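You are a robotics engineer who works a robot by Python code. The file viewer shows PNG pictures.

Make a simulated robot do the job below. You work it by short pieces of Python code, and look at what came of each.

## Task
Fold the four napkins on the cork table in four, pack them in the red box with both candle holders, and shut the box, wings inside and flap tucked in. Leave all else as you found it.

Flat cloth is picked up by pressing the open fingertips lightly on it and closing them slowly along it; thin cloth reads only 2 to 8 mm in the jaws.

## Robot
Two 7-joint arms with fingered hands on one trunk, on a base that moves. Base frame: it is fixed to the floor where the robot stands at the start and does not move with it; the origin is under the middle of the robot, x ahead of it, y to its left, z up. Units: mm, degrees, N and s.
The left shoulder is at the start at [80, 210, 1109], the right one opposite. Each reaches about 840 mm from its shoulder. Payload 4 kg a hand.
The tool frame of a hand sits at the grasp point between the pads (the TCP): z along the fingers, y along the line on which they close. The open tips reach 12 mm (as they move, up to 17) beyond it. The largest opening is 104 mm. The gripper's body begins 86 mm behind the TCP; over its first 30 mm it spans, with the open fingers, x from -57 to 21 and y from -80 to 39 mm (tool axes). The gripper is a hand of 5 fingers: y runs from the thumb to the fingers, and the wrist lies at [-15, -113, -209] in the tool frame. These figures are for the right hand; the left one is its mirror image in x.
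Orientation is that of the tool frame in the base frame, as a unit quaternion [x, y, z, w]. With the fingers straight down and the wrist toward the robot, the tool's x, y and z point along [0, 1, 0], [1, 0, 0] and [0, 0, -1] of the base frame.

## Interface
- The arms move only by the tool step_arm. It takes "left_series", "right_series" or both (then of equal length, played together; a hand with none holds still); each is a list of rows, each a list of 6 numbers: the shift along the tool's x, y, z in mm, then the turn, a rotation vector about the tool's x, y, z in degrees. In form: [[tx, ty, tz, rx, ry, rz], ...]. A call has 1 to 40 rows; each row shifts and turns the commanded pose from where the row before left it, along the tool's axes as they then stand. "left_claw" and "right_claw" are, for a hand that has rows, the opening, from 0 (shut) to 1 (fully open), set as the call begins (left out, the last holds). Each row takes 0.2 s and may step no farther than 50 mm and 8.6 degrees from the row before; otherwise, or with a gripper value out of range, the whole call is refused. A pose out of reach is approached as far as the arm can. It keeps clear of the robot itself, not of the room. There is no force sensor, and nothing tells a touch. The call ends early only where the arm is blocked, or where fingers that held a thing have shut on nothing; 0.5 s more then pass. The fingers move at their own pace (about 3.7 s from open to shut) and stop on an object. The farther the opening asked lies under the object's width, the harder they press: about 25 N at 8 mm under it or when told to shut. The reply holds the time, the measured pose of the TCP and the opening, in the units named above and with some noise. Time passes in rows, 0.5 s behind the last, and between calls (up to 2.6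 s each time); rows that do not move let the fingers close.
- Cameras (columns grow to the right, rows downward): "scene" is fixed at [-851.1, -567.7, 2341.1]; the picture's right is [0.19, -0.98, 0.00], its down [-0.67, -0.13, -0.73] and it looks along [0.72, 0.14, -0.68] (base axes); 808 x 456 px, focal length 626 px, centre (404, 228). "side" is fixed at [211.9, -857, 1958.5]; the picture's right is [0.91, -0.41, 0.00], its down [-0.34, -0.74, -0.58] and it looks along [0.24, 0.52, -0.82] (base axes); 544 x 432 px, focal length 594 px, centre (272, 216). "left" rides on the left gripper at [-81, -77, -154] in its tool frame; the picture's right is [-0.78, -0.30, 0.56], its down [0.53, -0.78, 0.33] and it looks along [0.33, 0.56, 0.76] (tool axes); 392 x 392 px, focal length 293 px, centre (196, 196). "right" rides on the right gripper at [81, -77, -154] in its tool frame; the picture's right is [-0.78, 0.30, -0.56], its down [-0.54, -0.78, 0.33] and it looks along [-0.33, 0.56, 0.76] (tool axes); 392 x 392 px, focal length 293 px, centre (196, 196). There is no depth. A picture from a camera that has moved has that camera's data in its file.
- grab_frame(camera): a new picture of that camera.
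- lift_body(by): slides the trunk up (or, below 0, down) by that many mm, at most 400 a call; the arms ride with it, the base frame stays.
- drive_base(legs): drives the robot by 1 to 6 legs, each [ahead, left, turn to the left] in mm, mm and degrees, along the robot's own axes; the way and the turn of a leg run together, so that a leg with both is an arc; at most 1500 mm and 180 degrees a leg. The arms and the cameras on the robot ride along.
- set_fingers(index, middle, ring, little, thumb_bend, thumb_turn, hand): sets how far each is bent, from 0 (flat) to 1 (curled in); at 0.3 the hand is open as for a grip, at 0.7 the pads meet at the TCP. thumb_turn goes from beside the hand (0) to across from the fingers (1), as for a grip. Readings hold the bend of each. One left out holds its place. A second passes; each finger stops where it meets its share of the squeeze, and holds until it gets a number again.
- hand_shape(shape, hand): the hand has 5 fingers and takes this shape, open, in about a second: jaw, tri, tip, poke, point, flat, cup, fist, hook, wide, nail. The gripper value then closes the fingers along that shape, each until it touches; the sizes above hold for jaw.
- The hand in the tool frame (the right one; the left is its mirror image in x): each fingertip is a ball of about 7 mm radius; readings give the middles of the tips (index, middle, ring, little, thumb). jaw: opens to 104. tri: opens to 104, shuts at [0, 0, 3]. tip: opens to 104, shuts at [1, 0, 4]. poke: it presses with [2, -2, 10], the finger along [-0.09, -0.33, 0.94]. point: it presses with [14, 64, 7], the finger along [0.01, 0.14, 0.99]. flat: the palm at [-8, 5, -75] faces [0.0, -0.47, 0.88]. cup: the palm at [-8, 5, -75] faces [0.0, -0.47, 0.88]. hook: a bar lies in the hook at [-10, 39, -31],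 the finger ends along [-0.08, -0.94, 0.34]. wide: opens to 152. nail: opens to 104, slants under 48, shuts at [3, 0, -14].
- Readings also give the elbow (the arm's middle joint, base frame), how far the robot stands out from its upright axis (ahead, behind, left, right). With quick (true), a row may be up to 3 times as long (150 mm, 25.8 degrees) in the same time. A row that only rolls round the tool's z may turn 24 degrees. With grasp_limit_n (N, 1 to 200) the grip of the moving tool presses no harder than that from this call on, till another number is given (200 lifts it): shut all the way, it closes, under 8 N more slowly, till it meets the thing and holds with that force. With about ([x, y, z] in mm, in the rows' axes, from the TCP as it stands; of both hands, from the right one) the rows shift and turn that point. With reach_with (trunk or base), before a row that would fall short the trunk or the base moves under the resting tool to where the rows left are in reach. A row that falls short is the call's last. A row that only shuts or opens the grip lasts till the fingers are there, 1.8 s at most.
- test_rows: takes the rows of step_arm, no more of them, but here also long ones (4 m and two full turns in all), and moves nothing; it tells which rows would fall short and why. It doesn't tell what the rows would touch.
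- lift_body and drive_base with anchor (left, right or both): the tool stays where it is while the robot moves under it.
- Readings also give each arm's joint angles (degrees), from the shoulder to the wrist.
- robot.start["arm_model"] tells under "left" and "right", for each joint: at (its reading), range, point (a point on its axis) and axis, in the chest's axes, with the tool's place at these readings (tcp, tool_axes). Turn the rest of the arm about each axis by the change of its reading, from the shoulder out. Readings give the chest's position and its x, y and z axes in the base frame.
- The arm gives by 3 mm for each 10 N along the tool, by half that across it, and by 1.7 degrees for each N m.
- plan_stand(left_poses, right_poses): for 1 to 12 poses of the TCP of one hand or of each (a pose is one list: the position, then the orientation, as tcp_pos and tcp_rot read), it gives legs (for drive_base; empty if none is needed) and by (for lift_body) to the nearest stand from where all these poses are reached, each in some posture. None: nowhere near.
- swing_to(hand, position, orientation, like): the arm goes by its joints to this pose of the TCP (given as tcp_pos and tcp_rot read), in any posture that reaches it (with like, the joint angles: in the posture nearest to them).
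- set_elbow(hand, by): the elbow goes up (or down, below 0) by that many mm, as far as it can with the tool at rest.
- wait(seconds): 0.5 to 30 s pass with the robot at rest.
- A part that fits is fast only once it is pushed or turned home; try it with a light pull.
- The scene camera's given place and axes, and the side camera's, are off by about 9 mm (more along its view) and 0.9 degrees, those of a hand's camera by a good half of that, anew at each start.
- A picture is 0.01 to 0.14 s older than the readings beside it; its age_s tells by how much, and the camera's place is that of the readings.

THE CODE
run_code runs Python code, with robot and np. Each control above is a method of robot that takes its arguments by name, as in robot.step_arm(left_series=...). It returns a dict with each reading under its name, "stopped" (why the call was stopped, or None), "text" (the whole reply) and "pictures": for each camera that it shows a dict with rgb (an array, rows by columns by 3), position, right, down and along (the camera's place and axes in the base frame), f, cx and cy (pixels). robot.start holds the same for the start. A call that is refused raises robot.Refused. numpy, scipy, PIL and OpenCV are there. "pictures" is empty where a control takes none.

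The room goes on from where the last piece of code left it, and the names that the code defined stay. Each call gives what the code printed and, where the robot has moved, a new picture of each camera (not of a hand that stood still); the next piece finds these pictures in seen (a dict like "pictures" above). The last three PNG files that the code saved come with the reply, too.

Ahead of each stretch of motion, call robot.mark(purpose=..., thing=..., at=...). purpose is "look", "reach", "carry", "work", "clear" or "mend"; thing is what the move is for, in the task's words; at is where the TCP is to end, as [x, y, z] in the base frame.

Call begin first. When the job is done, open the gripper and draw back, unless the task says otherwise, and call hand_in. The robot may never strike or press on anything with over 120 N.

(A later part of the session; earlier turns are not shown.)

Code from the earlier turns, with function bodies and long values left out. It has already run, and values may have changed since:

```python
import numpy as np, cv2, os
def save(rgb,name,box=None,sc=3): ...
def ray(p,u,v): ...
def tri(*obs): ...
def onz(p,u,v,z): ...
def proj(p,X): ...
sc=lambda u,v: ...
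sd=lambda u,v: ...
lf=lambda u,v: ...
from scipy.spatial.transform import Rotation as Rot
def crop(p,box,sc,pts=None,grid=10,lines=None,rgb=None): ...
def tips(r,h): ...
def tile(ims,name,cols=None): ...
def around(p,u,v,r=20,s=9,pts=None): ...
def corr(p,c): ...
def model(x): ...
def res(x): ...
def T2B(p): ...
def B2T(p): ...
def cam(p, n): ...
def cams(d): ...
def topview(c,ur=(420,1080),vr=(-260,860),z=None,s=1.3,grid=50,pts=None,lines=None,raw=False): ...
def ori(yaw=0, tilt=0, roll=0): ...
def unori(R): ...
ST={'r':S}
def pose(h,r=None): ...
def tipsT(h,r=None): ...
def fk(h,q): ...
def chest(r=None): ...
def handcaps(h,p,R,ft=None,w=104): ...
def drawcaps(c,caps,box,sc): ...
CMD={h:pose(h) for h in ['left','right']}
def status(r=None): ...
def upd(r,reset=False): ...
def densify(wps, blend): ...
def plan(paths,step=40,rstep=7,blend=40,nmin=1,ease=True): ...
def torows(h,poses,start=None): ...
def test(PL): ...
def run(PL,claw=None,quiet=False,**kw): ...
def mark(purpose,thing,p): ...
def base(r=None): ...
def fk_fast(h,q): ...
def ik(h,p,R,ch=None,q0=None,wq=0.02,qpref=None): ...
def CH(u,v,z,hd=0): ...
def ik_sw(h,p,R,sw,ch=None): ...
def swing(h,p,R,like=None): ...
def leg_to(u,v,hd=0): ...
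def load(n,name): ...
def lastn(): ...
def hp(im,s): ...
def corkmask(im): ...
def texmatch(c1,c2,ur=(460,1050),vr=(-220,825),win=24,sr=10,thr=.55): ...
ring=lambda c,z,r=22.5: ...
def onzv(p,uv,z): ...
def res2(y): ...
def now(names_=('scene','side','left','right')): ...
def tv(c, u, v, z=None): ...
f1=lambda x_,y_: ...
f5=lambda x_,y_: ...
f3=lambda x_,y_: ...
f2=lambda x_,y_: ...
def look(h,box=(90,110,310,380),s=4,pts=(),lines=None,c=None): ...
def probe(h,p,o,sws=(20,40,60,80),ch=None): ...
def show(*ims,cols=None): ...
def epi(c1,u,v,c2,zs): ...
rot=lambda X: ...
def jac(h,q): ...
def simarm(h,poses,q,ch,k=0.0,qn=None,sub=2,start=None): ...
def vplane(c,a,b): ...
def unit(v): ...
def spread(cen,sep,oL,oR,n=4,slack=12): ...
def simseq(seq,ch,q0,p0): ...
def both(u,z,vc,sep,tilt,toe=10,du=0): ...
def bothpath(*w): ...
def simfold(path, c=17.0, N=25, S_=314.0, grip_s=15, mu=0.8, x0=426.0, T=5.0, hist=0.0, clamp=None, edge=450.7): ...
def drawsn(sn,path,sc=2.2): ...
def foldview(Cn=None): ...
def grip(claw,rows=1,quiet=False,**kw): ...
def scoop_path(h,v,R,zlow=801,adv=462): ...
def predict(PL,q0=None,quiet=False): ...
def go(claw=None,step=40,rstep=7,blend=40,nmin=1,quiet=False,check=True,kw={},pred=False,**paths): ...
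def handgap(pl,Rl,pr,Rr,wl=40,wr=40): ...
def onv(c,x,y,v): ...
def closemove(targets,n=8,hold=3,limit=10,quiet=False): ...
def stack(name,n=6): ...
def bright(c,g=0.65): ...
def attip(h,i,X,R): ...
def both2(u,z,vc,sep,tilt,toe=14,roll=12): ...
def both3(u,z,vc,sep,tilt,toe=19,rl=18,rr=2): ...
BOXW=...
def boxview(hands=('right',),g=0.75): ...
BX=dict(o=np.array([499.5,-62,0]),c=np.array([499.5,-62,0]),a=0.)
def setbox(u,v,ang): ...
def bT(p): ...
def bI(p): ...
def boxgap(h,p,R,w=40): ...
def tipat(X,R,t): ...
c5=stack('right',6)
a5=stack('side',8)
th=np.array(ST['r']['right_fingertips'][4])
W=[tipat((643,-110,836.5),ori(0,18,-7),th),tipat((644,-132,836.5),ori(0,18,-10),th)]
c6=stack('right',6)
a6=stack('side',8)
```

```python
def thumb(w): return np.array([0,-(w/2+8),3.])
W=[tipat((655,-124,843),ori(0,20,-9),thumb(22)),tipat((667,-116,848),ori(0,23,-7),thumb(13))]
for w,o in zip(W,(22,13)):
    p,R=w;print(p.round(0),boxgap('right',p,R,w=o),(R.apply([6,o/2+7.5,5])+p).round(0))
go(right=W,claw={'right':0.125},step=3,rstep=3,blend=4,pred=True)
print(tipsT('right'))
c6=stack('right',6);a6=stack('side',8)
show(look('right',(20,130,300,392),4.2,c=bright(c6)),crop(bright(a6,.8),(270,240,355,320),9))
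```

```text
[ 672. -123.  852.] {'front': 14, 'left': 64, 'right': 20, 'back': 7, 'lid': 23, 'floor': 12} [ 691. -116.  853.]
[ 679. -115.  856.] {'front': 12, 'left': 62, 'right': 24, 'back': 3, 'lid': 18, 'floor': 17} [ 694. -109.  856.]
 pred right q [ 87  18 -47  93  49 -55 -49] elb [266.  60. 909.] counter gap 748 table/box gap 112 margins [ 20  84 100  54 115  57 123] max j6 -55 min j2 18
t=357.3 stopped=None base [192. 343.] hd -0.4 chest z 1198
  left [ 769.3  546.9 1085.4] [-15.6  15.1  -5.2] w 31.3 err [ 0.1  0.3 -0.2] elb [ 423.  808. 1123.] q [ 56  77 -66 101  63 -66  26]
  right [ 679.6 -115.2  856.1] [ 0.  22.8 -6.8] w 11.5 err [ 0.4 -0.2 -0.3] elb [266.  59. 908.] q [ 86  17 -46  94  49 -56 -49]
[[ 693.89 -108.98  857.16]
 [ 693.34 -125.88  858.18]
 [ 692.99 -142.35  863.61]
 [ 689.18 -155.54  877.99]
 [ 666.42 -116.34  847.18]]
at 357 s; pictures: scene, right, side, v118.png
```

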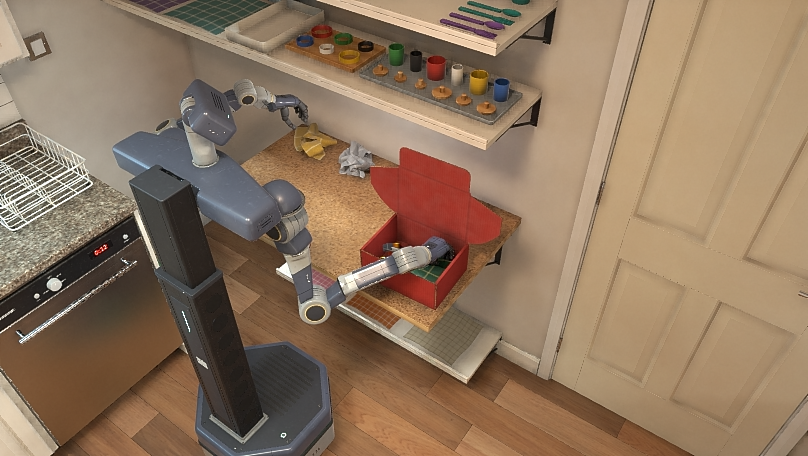

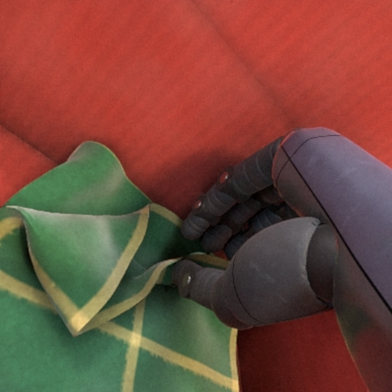

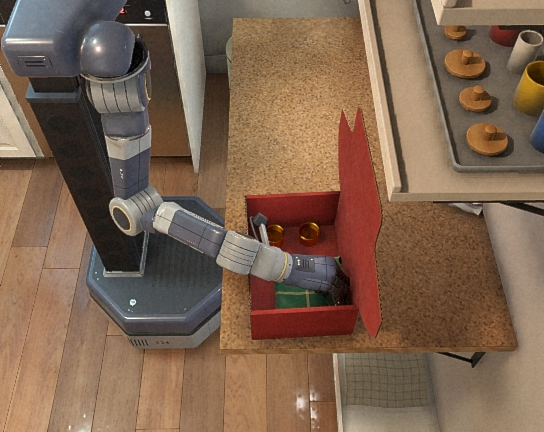

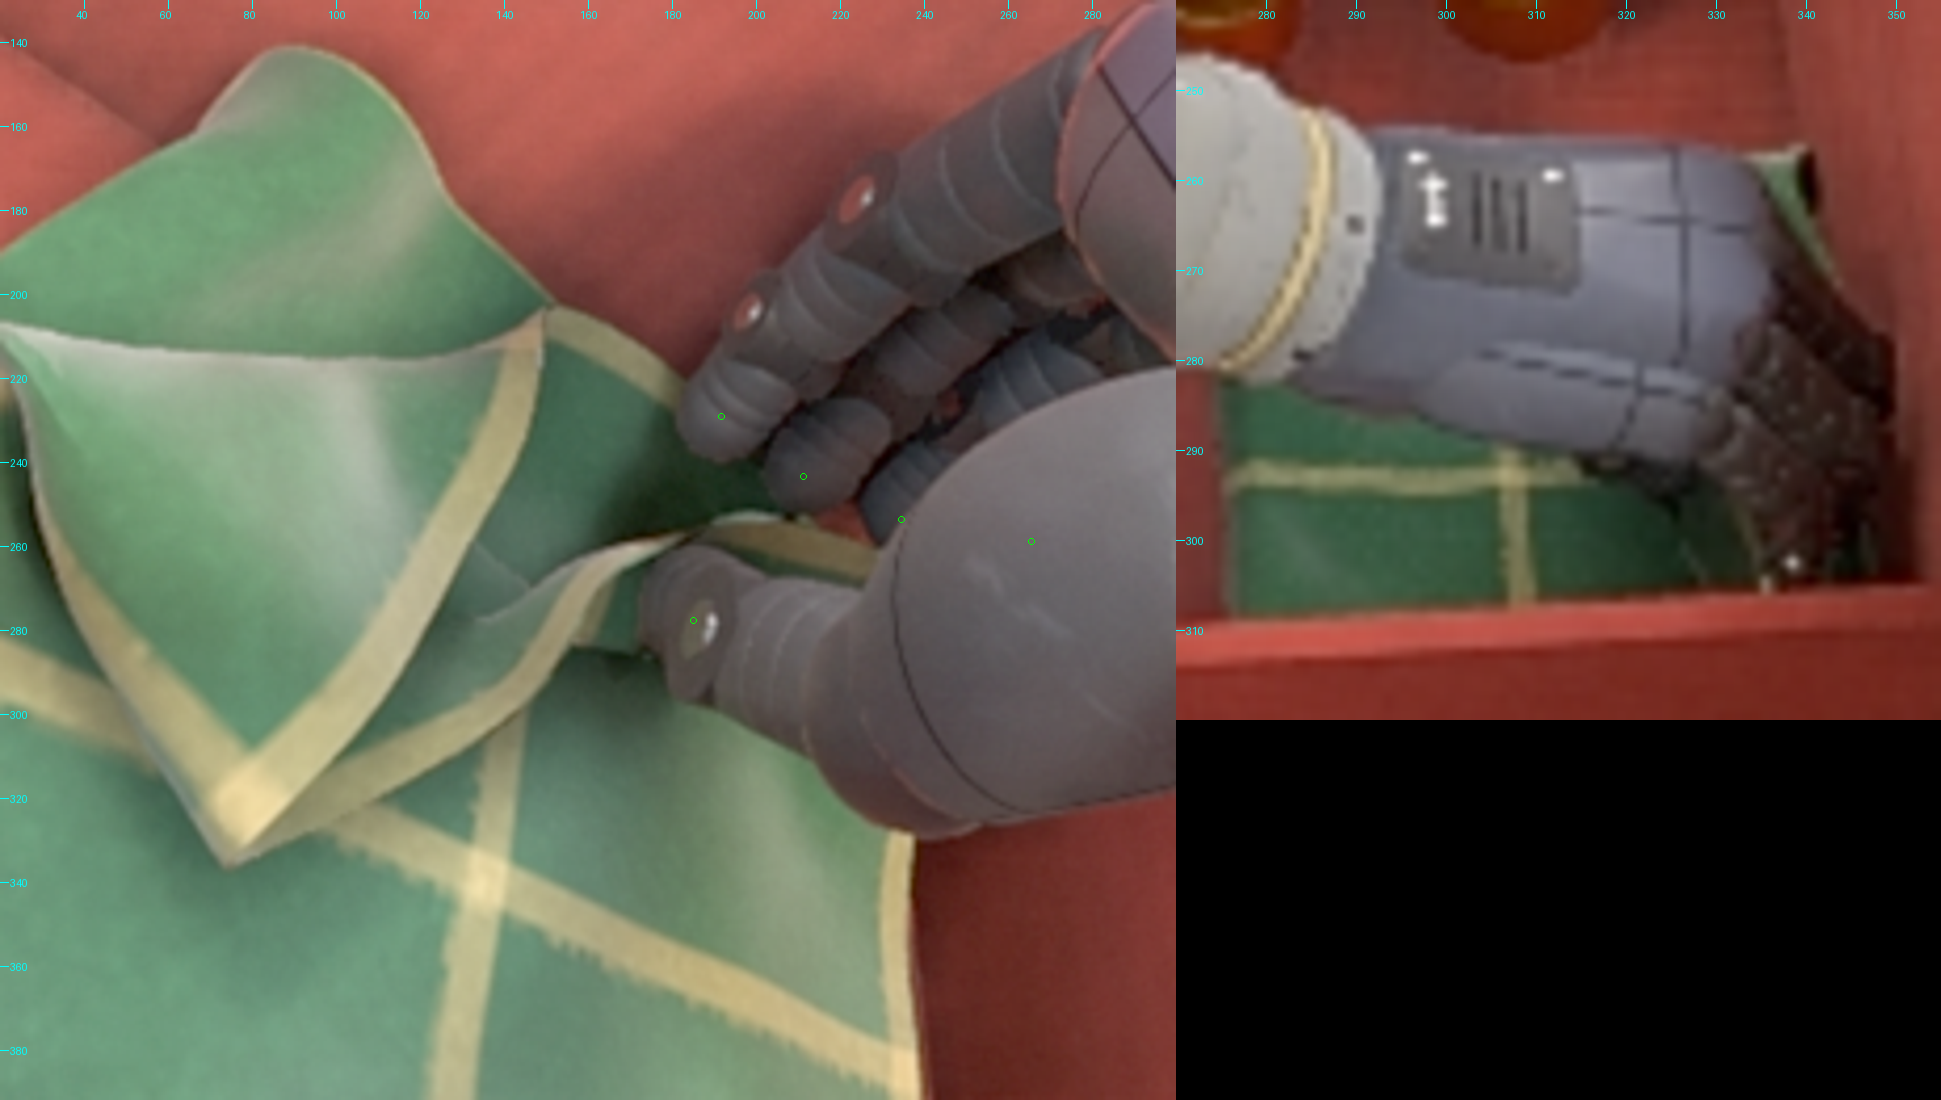

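```python
W=[((678,-115,886),ori(0,22,-6)),((640,-112,890),ori(8,10,-6))]
for w in W: print(boxgap('right',*w,w=12))
go(right=W,step=14,rstep=5,blend=10,pred=True)
c7=stack('right',6);a7=stack('side',8);b7=stack('scene',8)
show(look('right',(20,80,300,392),3.6,c=bright(c7)),crop(bright(a7,.8),(270,240,355,320),11))
```

```text
{'front': 40, 'left': 78, 'right': 27, 'back': 3, 'lid': 9, 'floor': 47}
{'front': 57, 'left': 105, 'right': 34, 'back': 32, 'lid': 36, 'floor': 54}
 pred right q [ 86  28 -47  98  49 -76 -40] elb [269.   7. 928.] counter gap 751 table/box gap 109 margins [ 21  84 100  49 115  39 124] max j6 -56 min j2 18
t=358.9 stopped=None base [192. 343.] hd -0.4 chest z 1198
  left [ 769.5  546.8 1085.4] [-15.6  15.1  -5.2] w 31.3 err [ 0.2  0.2 -0.2] elb [ 423.  808. 1123.] q [ 56  77 -66 101  63 -66  26]
  right [ 640.6 -112.4  890.2] [ 7.9 10.  -6. ] w 11.5 err [ 0.6 -0.4  0.2] elb [267.   5. 928.] q [ 87  28 -48  98  49 -76 -40]
at 359 s; pictures: scene, right, side, v119.png
```

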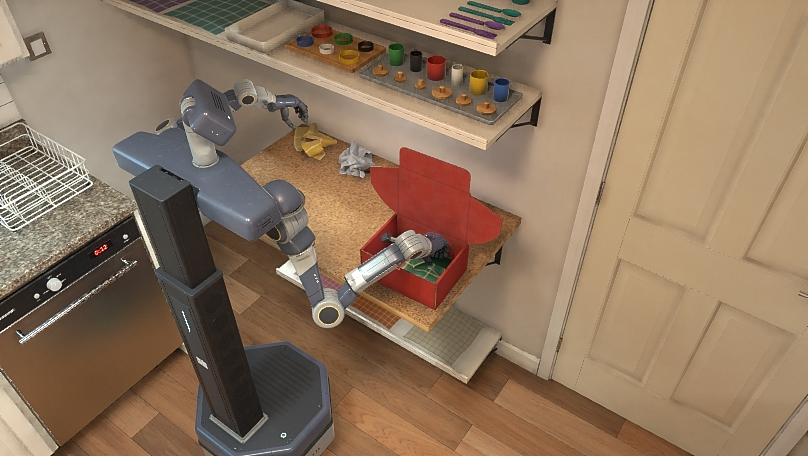

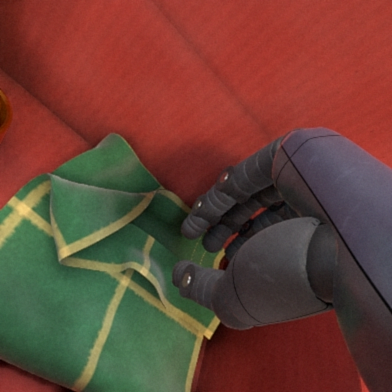

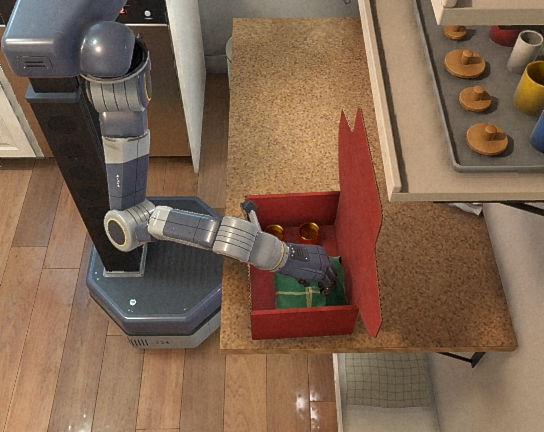

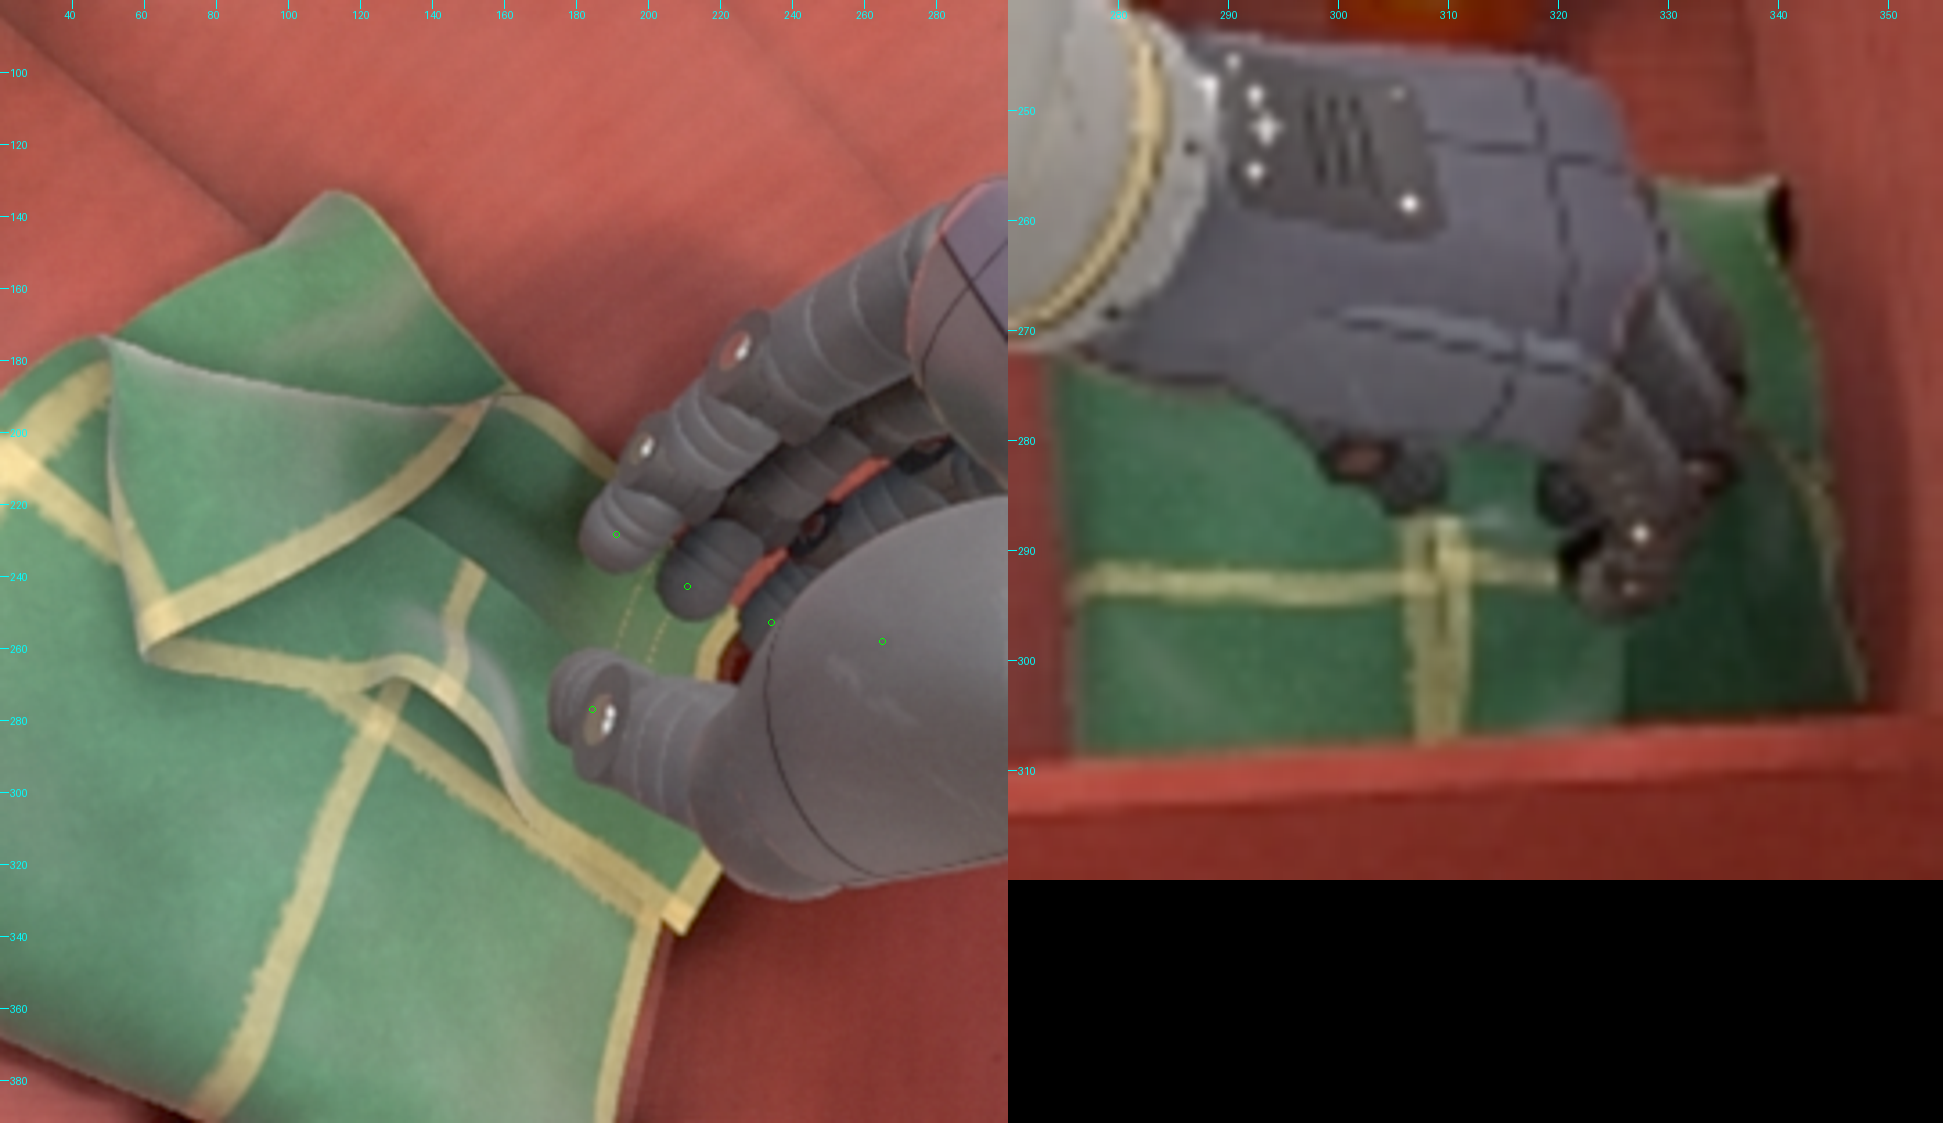

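```python
def boxgap2(h,p,R,ft):
    p=bI(p);R=Rot.from_euler('z',-BX['a'],degrees=True)*R
    caps=handcaps(h,np.array(p,float),R,ft=np.array(ft,float));t=np.linspace(0,1,10)[:,None];out={}
    for k,(lo,hi) in BOXW.items():
        out[k]=round(min((np.linalg.norm(np.maximum(0,np.maximum(lo-(a+(b-a)*t),(a+(b-a)*t)-hi)),axis=1).min()-r) for a,b,r in caps))
    return out
print([(p,[onz(c7,*p,z) for z in (830,843)]) for p in [(122,270),(133,267),(146,275),(158,292),(166,308),(60,263),(209,339)]])
print(tri((c7,145,271),(a7,310,290.5)),tri((c7,152,238),(a7,322,292)))
ftP=[[14,64,7],[-11,0,-25],[-28,0,-28],[-43,0,-35],[0,-30,-15]];ix=np.array([14,64,7.])
W=[tipat((622,-112,870),ori(0,-12,-8),ix),tipat((622,-112,836.5),ori(0,-16,-8),ix),tipat((642,-114,836.5),ori(0,-10,-8),ix),tipat((664,-118,846),ori(0,-3,-10),ix),tipat((686,-122,850),ori(0,4,-12),ix),tipat((699,-122,846),ori(0,8,-12),ix),tipat((693,-35,846),ori(10,6,-3),ix)]
for w in W: print(w[0].round(0),boxgap2('right',*w,ftP))
simseq([('w%d'%i,dict(right=[w])) for i,w in enumerate(W)],chest(),dict(right=ST['r']['right_joint angles']),dict(right=CMD['right']))
```

```text
[((122, 270), [array([635.6, -99.3, 830. ]), array([628.4, -94.8, 843. ])]), ((133, 267), [array([ 642.6, -105.3,  830. ]), array([ 635. , -100.4,  843. ])]), ((146, 275), [array([ 644.1, -117.2,  830. ]), array([ 636.4, -111.4,  843. ])]), ((158, 292), [array([ 639.4, -132. ,  830. ]), array([ 632. , -125.2,  843. ])]), ((166, 308), [array([ 633.3, -143.4,  830. ]), array([ 626.3, -135.8,  843. ])]), ((60, 263), [array([614.5, -63. , 830. ]), array([608.9, -61.1, 843. ])]), ((209, 339), [array([ 634.8, -190.4,  830. ]), array([ 627.7, -179.3,  843. ])])]
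(array([ 637.7, -109.7,  842.9]), [0.6, 0.6]) (array([ 665.8, -107.1,  834.6]), [3.4, 3.4])
[ 561. -123.  892.] {'front': 7, 'left': 118, 'right': 25, 'back': 82, 'lid': 93, 'floor': 40}
[ 562. -122.  863.] {'front': 11, 'left': 96, 'right': 20, 'back': 82, 'lid': 89, 'floor': 6}
[ 580. -125.  856.] {'front': 22, 'left': 91, 'right': 17, 'back': 62, 'lid': 78, 'floor': 6}
[ 600. -130.  859.] {'front': 36, 'left': 85, 'right': 15, 'back': 40, 'lid': 65, 'floor': 16}
[ 622. -135.  855.] {'front': 31, 'left': 76, 'right': 13, 'back': 19, 'lid': 52, 'floor': 20}
[ 635. -136.  847.] {'front': 21, 'left': 71, 'right': 11, 'back': 6, 'lid': 46, 'floor': 16}
[632. -60. 847.] {'front': 28, 'left': 53, 'right': 77, 'back': 8, 'lid': 43, 'floor': 16}
w0       right q [ 88  34 -52 104  34 -97 -24] elb [266 -21 943] minz 930 maxv 3 marg [ 19  90  95  43 117  18 134] j6max -78 j2min 29
w1       right q [ 86  33 -54 100  31 -95 -23] elb [269 -16 941] minz 941 maxv -16 marg [ 21  91  93  47 133  20 149] j6max -95 j2min 33
w2       right q [ 88  30 -54 100  32 -88 -26] elb [265  -4 934] minz 934 maxv -4 marg [ 19  94  93  47 132  27 146] j6max -88 j2min 30
w3       right q [ 89  28 -53 100  32 -81 -30] elb [262   9 927] minz 927 maxv 9 marg [ 18  94  93  47 132  30 142] j6max -81 j2min 28
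w4       right q [ 90  25 -53  99  34 -72 -35] elb [259  24 921] minz 921 maxv 24 marg [ 17  91  94  47 130  38 137] j6max -72 j2min 25
w5       right q [ 90  23 -53  97  36 -67 -38] elb [258  34 917] minz 917 maxv 34 marg [ 17  89  94  50 128  48 134] j6max -67 j2min 23
w6       right q [ 89  21 -55 100  43 -76 -39] elb [260  39 915] minz 915 maxv 39 marg [ 17  87  92  47 121  39 133] j6max -69 j2min 21
at 359 s; pictures: none, as the robot has not moved
```

```python
mark('mend','green napkin',(562,-122,863))
go(right=[((592,-120,895),ori(0,-10,-8))],step=20,rstep=6,quiet=True)
r=upd(robot.hand_shape(shape='point',hand='right'));print(r['right_fingertips'],r['right_bend'])
```

```text
[[13.5, 66.1, -2.4], [-9.2, -7.9, -51.5], [-24.6, -9.8, -59.3], [-37.0, -9.5, -61.3], [17.7, 33.2, -26.9]] [0.26, 0.97, 0.98, 0.97, 1.0, 0.59]
at 362 s; pictures: scene, right, side
```

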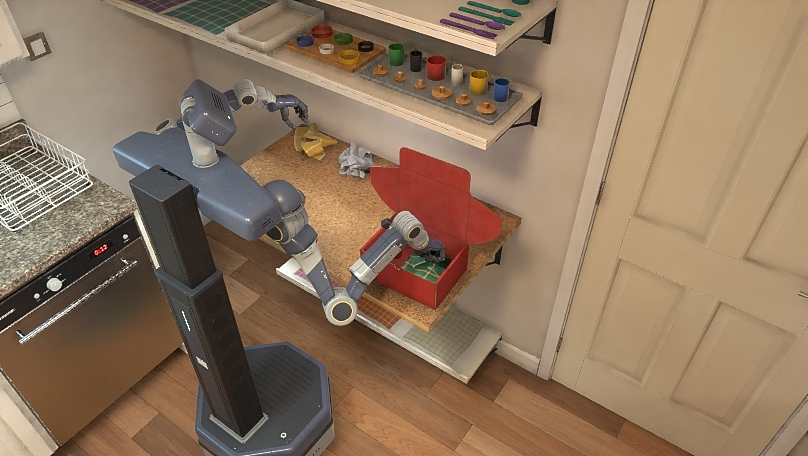

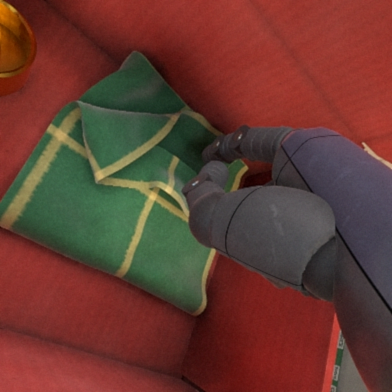

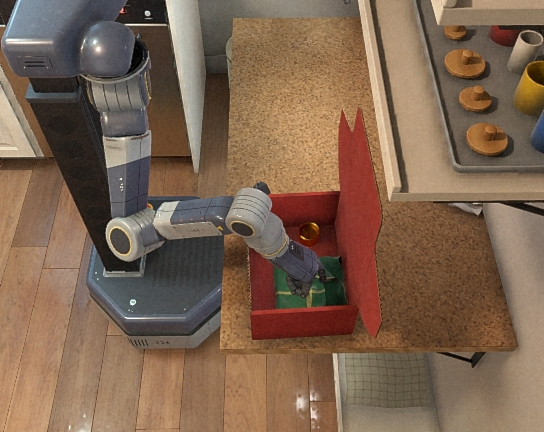

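```python
ix=np.array([13.4,65,-1.]);ftP=[ix,[-9,-8,-51],[-25,-10,-59],[-37,-10,-61],[18,33,-27]]
W=[tipat((624,-113,862),ori(0,-15,-8),ix),tipat((623,-113,839),ori(0,-17,-8),ix)]
for w in W: print(w[0].round(0),boxgap2('right',*w,ftP))
go(right=W,step=15,rstep=5,blend=10,pred=True)
print(tipsT('right'),ST['r']['right_fingertips'])
c7=stack('right',6);a7=stack('side',8)
show(look('right',(20,30,300,300),3.6,c=bright(c7)),crop(bright(a7,.8),(270,240,355,320),11))
```

```text
[ 561. -124.  880.] {'front': 15, 'left': 110, 'right': 21, 'back': 80, 'lid': 90, 'floor': 32}
[ 561. -124.  859.] {'front': 14, 'left': 95, 'right': 18, 'back': 81, 'lid': 90, 'floor': 9}
 pred right q [ 86  33 -54 100  30 -95 -24] elb [270. -16. 940.] counter gap 825 table/box gap 99 margins [ 21  88  93  45 130  18 148] max j6 -94 min j2 33
t=363.9 stopped=None base [192. 343.] hd -0.4 chest z 1198
  left [ 769.4  546.8 1085.4] [-15.6  15.1  -5.2] w 31.3 err [ 0.1  0.2 -0.2] elb [ 424.  808. 1123.] q [ 56  77 -66 101  63 -66  26]
  right [ 561.5 -123.8  858.8] [  0.2 -16.9  -7.8] w 96.0 err [ 0.9 -0.1  0.1] elb [267. -19. 941.] q [ 87  33 -55 100  31 -96 -23]
[[ 620.37 -112.69  838.85]
 [ 571.97 -124.7   916.9 ]
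 [ 569.87 -140.27  923.39]
 [ 571.21 -151.09  930.59]
 [ 598.85 -104.15  872.77]] [[13.6, 61.7, 0.3], [-8.8, -6.7, -58.0], [-25.1, -10.0, -61.5], [-36.8, -10.4, -67.3], [17.5, 31.0, -26.7]]
at 364 s; pictures: scene, right, side, v120.png
```

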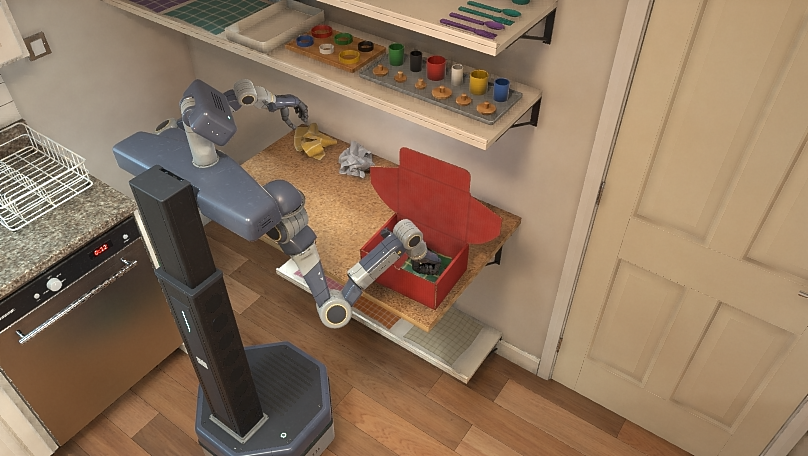

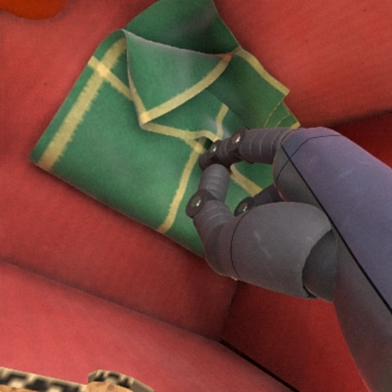

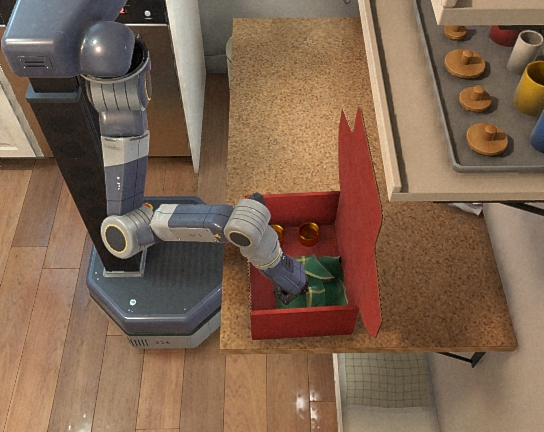

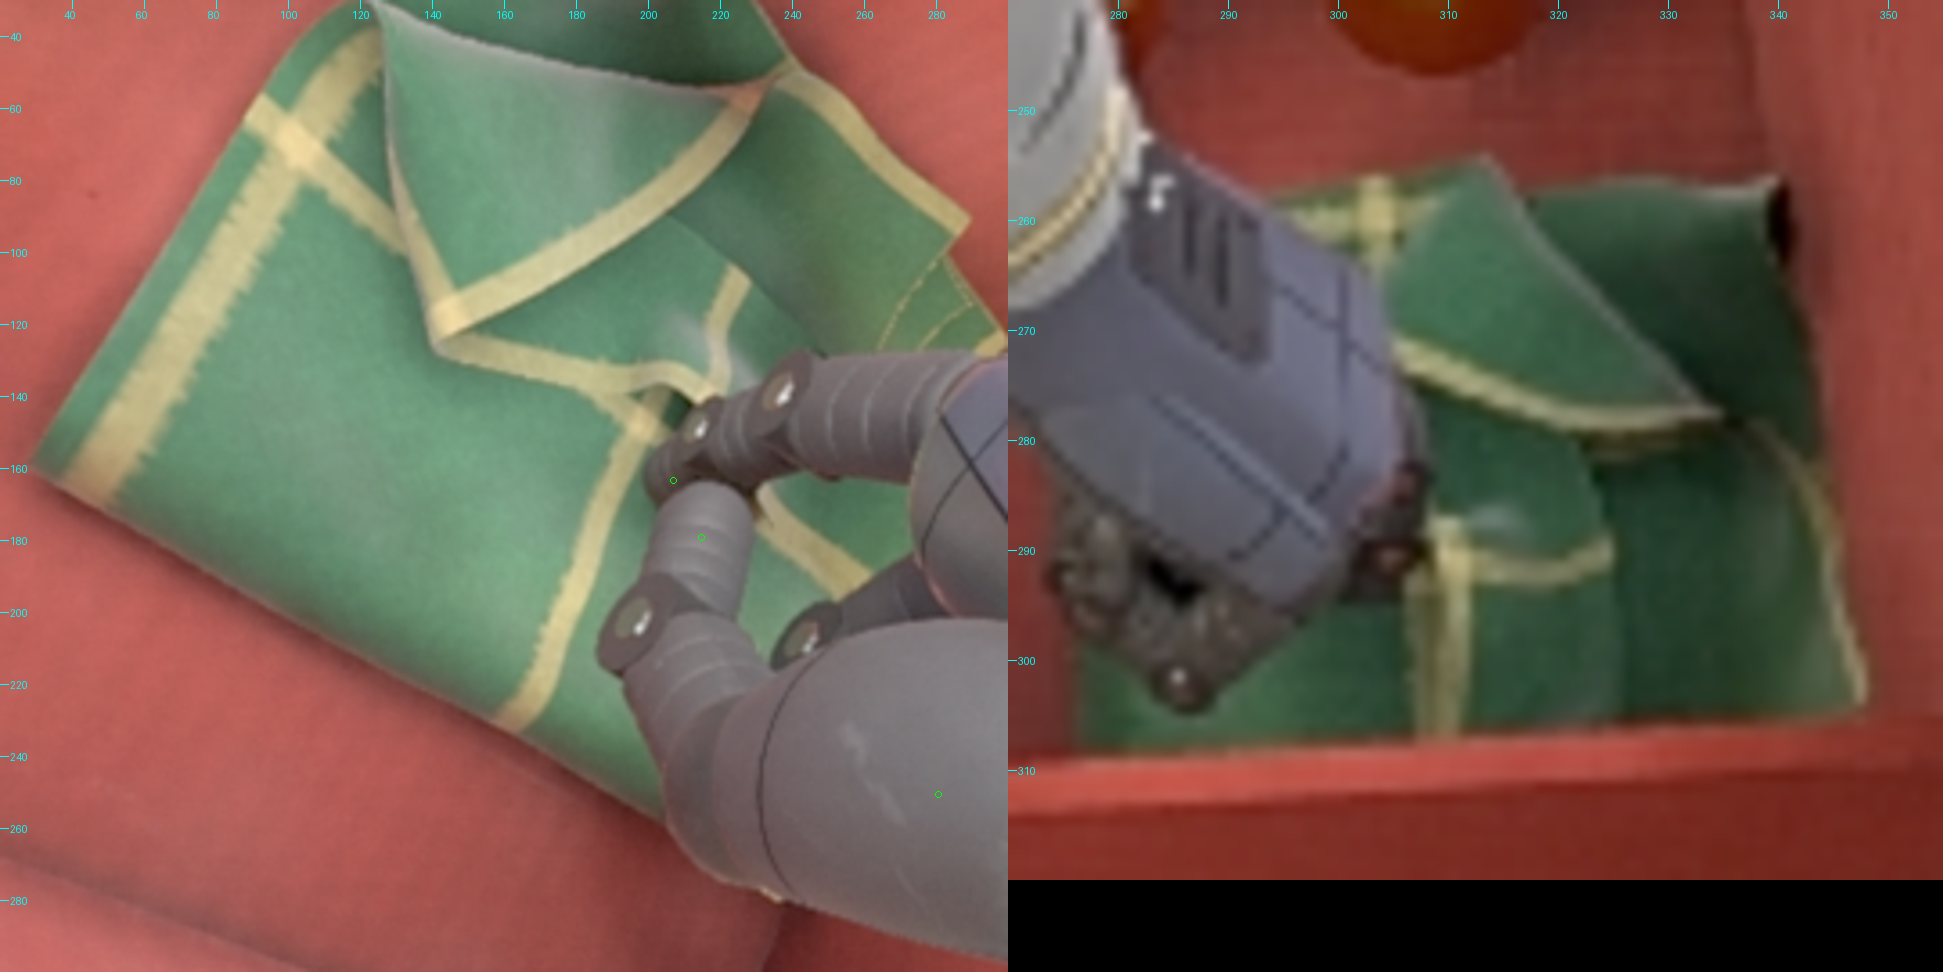

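```python
ix=np.array(ST['r']['right_fingertips'][0]);ftP=ST['r']['right_fingertips']
W=[tipat((629,-112,835),ori(0,-12,-8),ix),tipat((647,-113,835.5),ori(0,-5,-9),ix),tipat((668,-117,842),ori(0,3,-10),ix)]
for w in W: print(w[0].round(0),boxgap2('right',*w,ftP))
go(right=W,step=8,rstep=3,blend=6,pred=True)
print(tipsT('right')[0])
c7=stack('right',6);a7=stack('side',8)
show(look('right',(20,30,300,300),3.6,c=bright(c7)),crop(bright(a7,.8),(270,240,355,320),11))
```

```text
[ 569. -124.  850.] {'front': 16, 'left': 86, 'right': 19, 'back': 75, 'lid': 89, 'floor': 5}
[ 586. -126.  843.] {'front': 24, 'left': 76, 'right': 18, 'back': 57, 'lid': 80, 'floor': 6}
[ 606. -131.  841.] {'front': 15, 'left': 72, 'right': 14, 'back': 36, 'lid': 69, 'floor': 12}
 pred right q [ 93  22 -54  99  34 -73 -37] elb [253.  37. 916.] counter gap 772 table/box gap 112 margins [ 14  88  92  47 130  21 135] max j6 -73 min j2 22
t=366.0 stopped=None base [192. 343.] hd -0.4 chest z 1198
  left [ 769.3  546.9 1085.4] [-15.6  15.1  -5.2] w 31.3 err [ 0.1  0.3 -0.2] elb [ 424.  808. 1123.] q [ 56  77 -66 101  63 -66  26]
  right [ 607.  -130.8  841.7] [ -0.    2.7 -10.1] w 96.0 err [0.7 0.1 0.2] elb [259.  42. 913.] q [ 91  21 -50 100  33 -75 -38]
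[ 668.67 -116.95  841.89]
at 366 s; pictures: scene, right, side, v121.png
```

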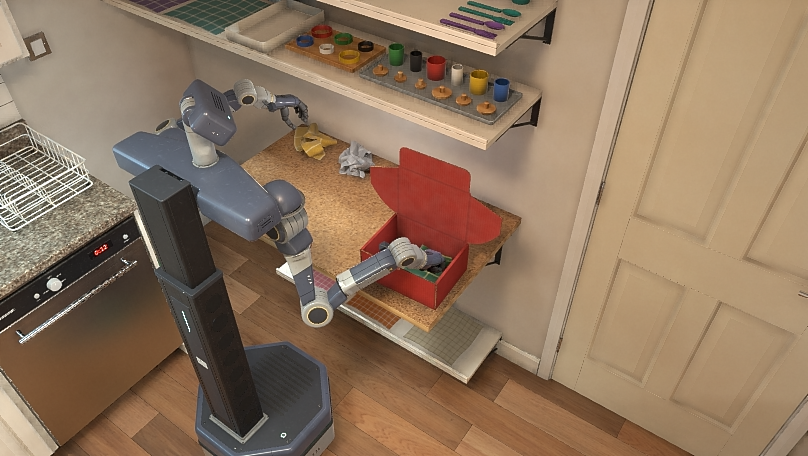

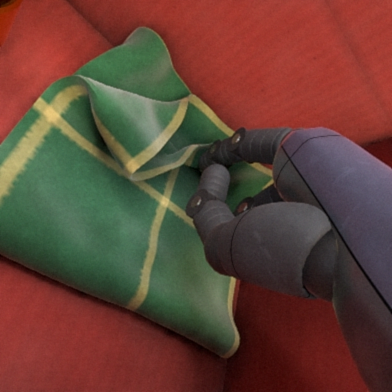

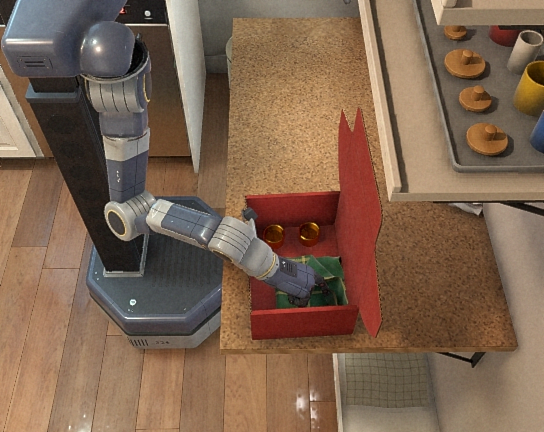

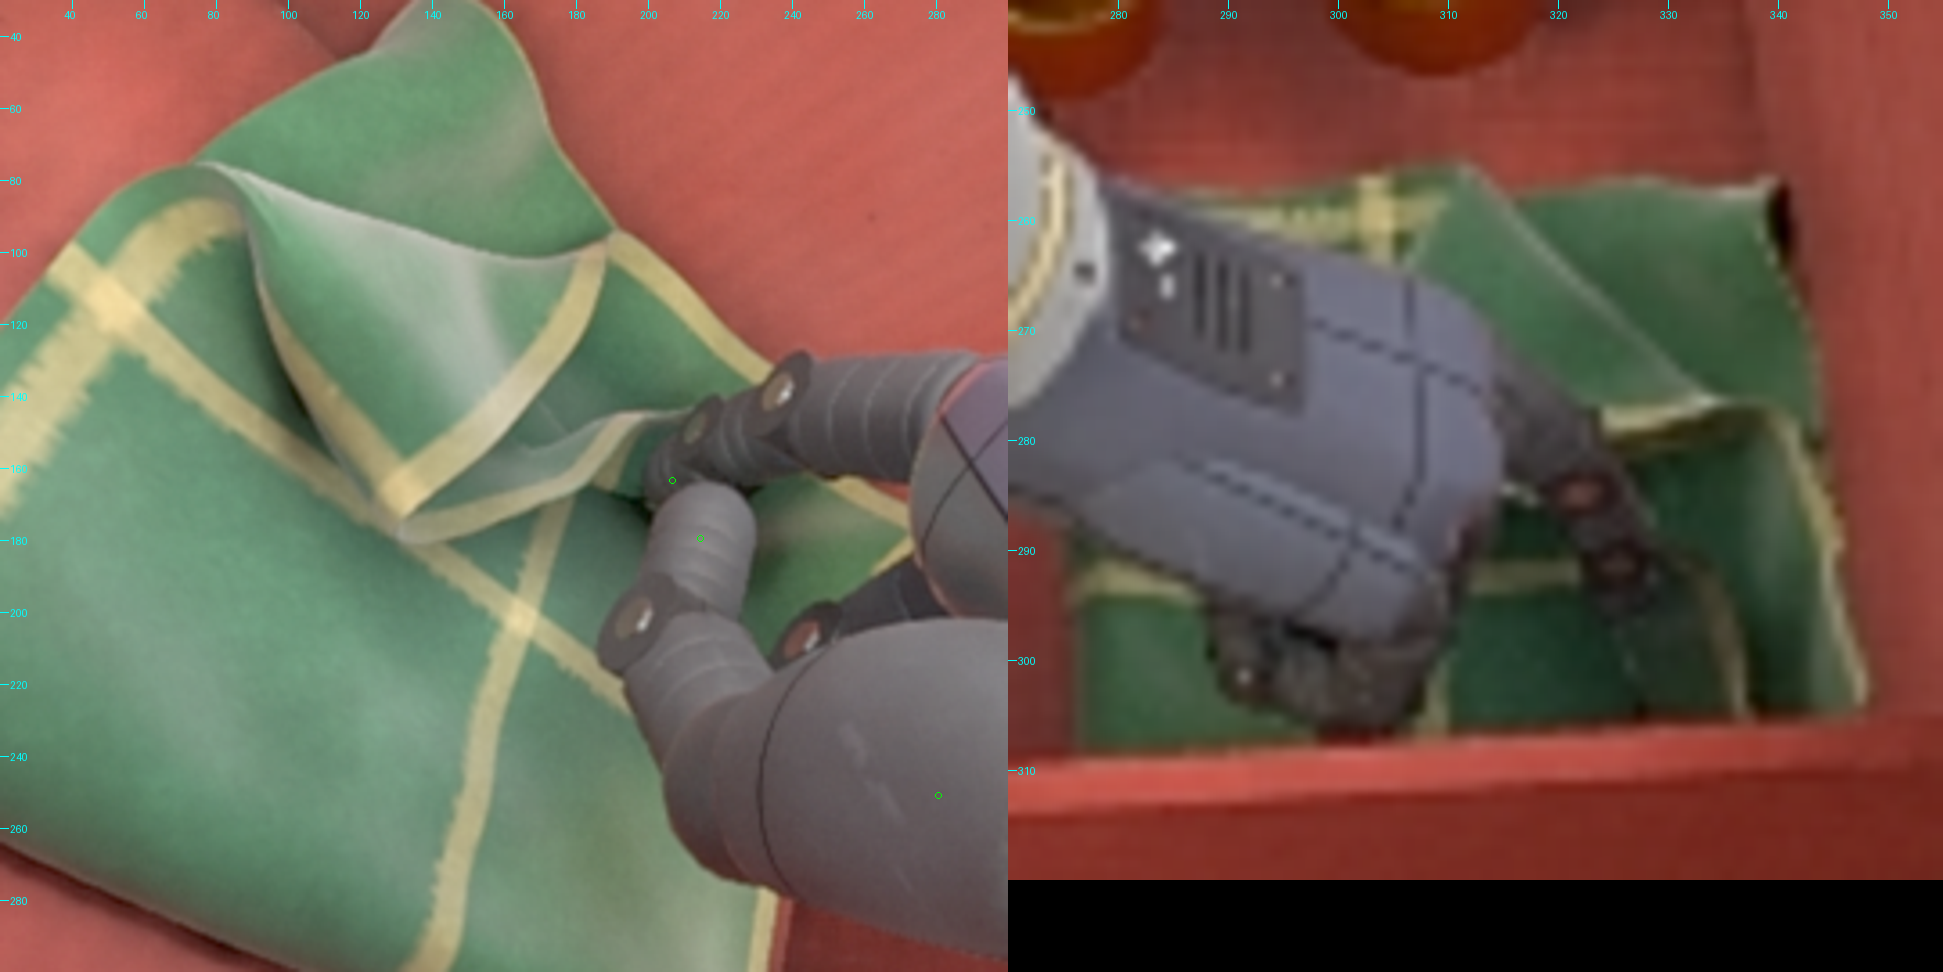

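```python
W=[tipat((690,-116,843),ori(0,8,-10),ix),tipat((686,-98,841),ori(3,7,-8),ix),tipat((680,-72,841),ori(6,6,-5),ix)]
for w in W: print(w[0].round(0),boxgap2('right',*w,ftP))
go(right=W,step=9,rstep=3,blend=6,pred=True)
print(tipsT('right')[0])
c7=stack('right',6);a7=stack('side',8)
show(look('right',(20,30,300,300),3.6,c=bright(c7)),crop(bright(a7,.8),(270,240,355,320),11))
```

```text
[ 629. -131.  837.] {'front': 10, 'left': 68, 'right': 14, 'back': 14, 'lid': 55, 'floor': 13}
[ 626. -116.  836.] {'front': 10, 'left': 64, 'right': 27, 'back': 17, 'lid': 57, 'floor': 11}
[620. -92. 836.] {'front': 10, 'left': 58, 'right': 47, 'back': 22, 'lid': 59, 'floor': 11}
 pred right q [ 90  19 -51  99  41 -74 -42] elb [259.  51. 911.] counter gap 757 table/box gap 118 margins [ 17  85  96  48 123  41 130] max j6 -69 min j2 19
t=368.3 stopped=None base [192. 343.] hd -0.4 chest z 1198
  left [ 769.3  546.9 1085.4] [-15.6  15.1  -5.2] w 31.3 err [ 0.1  0.3 -0.2] elb [ 424.  808. 1123.] q [ 56  77 -66 101  63 -66  26]
  right [621.2 -92.3 836.2] [ 6.   6.1 -4.9] w 96.0 err [0.8 0.1 0.1] elb [260.  52. 910.] q [ 90  19 -50  99  40 -75 -43]
[680.8  -71.86 841.28]
at 368 s; pictures: scene, right, side, v122.png
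```

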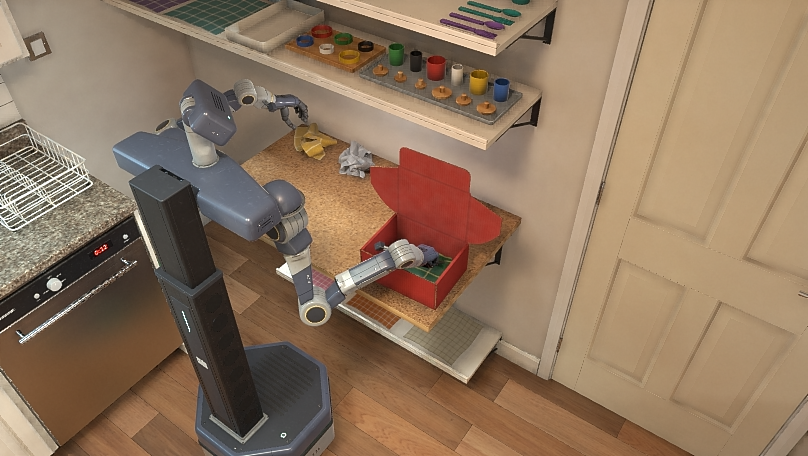

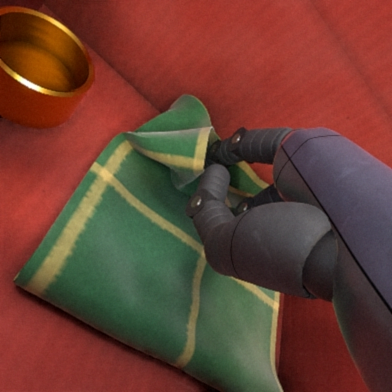

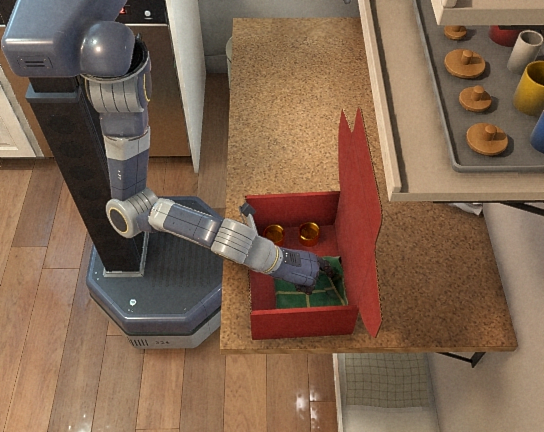

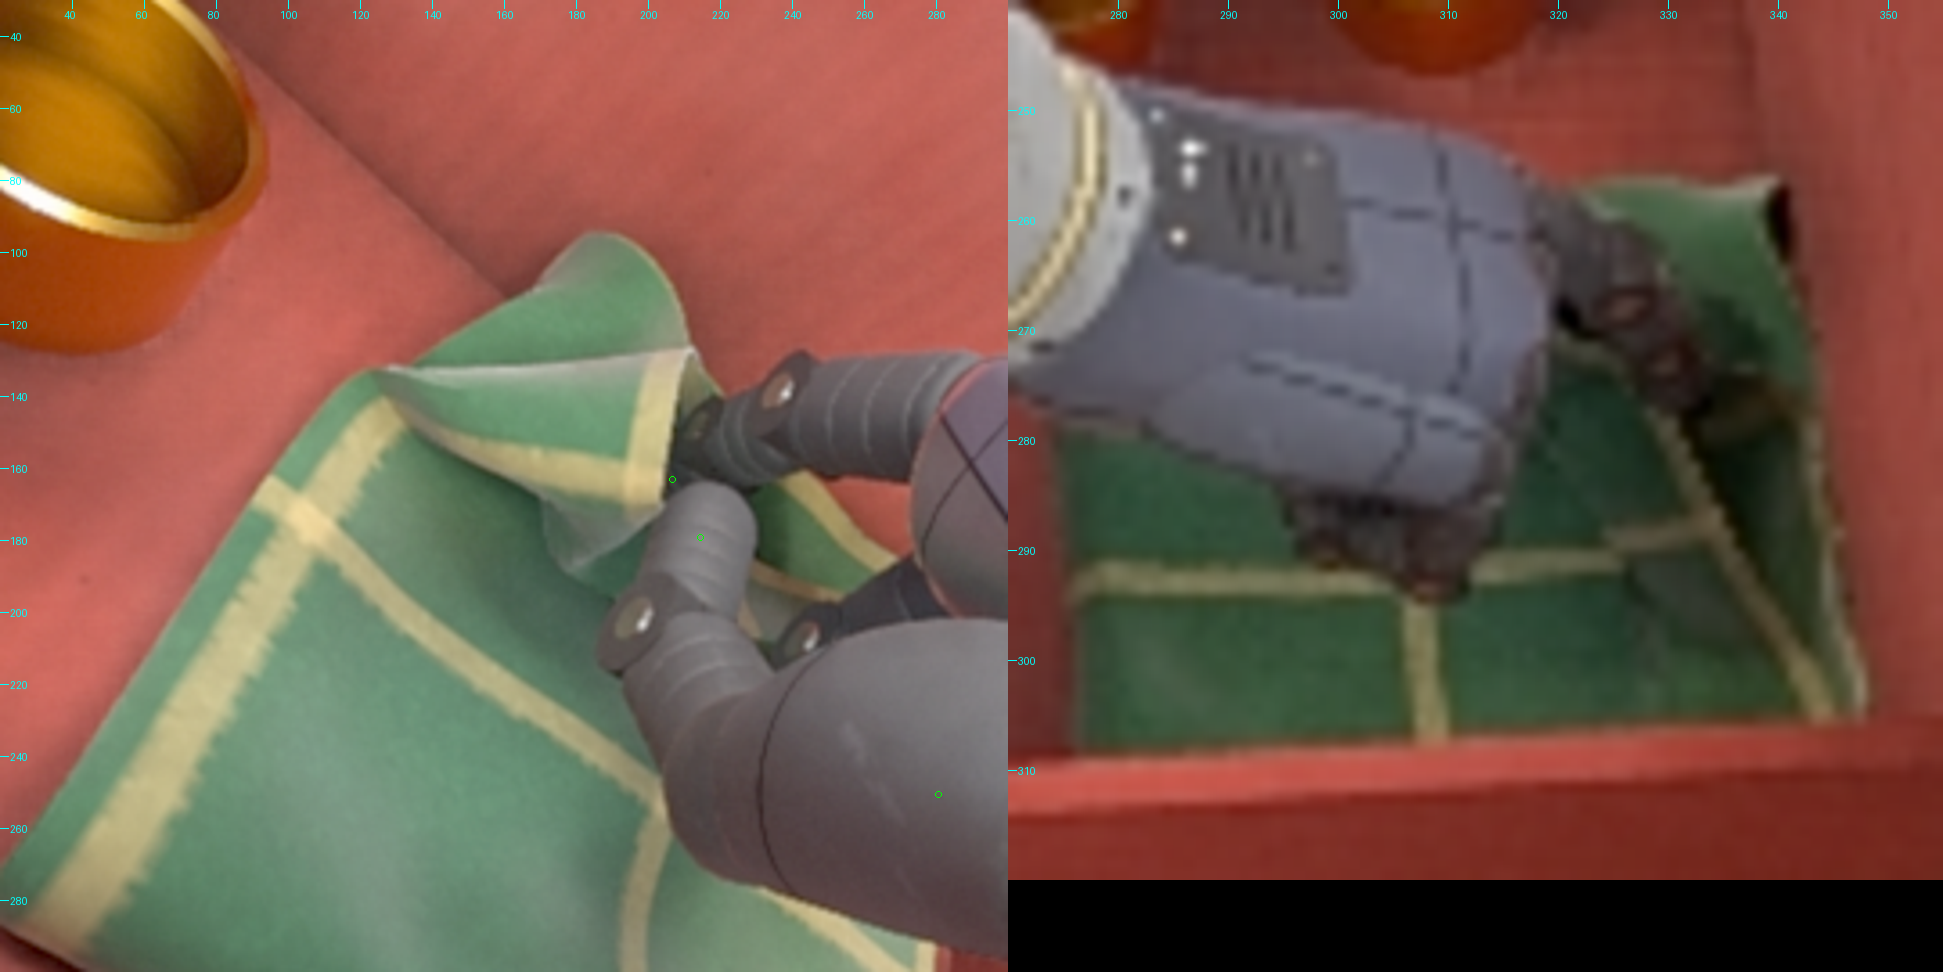

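```python
W=[tipat((684,-76,880),ori(6,6,-5),ix),tipat((640,-100,880),ori(14,-6,-5),ix)]
for w in W: print(w[0].round(0),boxgap2('right',*w,ftP))
go(right=W,step=16,rstep=5,blend=8,pred=True)
print(tipsT('right')[0])
c7=stack('right',6);a7=stack('side',8)
show(look('right',(20,30,300,300),3.6,c=bright(c7)),crop(bright(a7,.8),(270,240,355,320),11))
```

```text
[624. -96. 875.] {'front': 47, 'left': 87, 'right': 45, 'back': 18, 'lid': 46, 'floor': 50}
[ 584. -127.  888.] {'front': 27, 'left': 134, 'right': 27, 'back': 64, 'lid': 77, 'floor': 50}
 pred right q [ 87  36 -48  97  48 -92 -40] elb [268. -29. 949.] counter gap 760 table/box gap 110 margins [ 18  86  97  46 116  23 130] max j6 -75 min j2 20
t=370.1 stopped=None base [192. 343.] hd -0.4 chest z 1198
  left [ 769.4  546.6 1085.4] [-15.6  15.1  -5.2] w 31.3 err [ 0.2 -0.  -0.2] elb [ 424.  808. 1123.] q [ 56  77 -66 101  63 -66  26]
  right [ 584.7 -127.8  887.9] [13.8 -5.7 -5. ] w 96.0 err [ 1.1 -0.4 -0. ] elb [266. -31. 947.] q [ 88  36 -49  97  48 -92 -40]
[ 641.22 -100.53  880.34]
at 370 s; pictures: scene, right, side, v123.png
```

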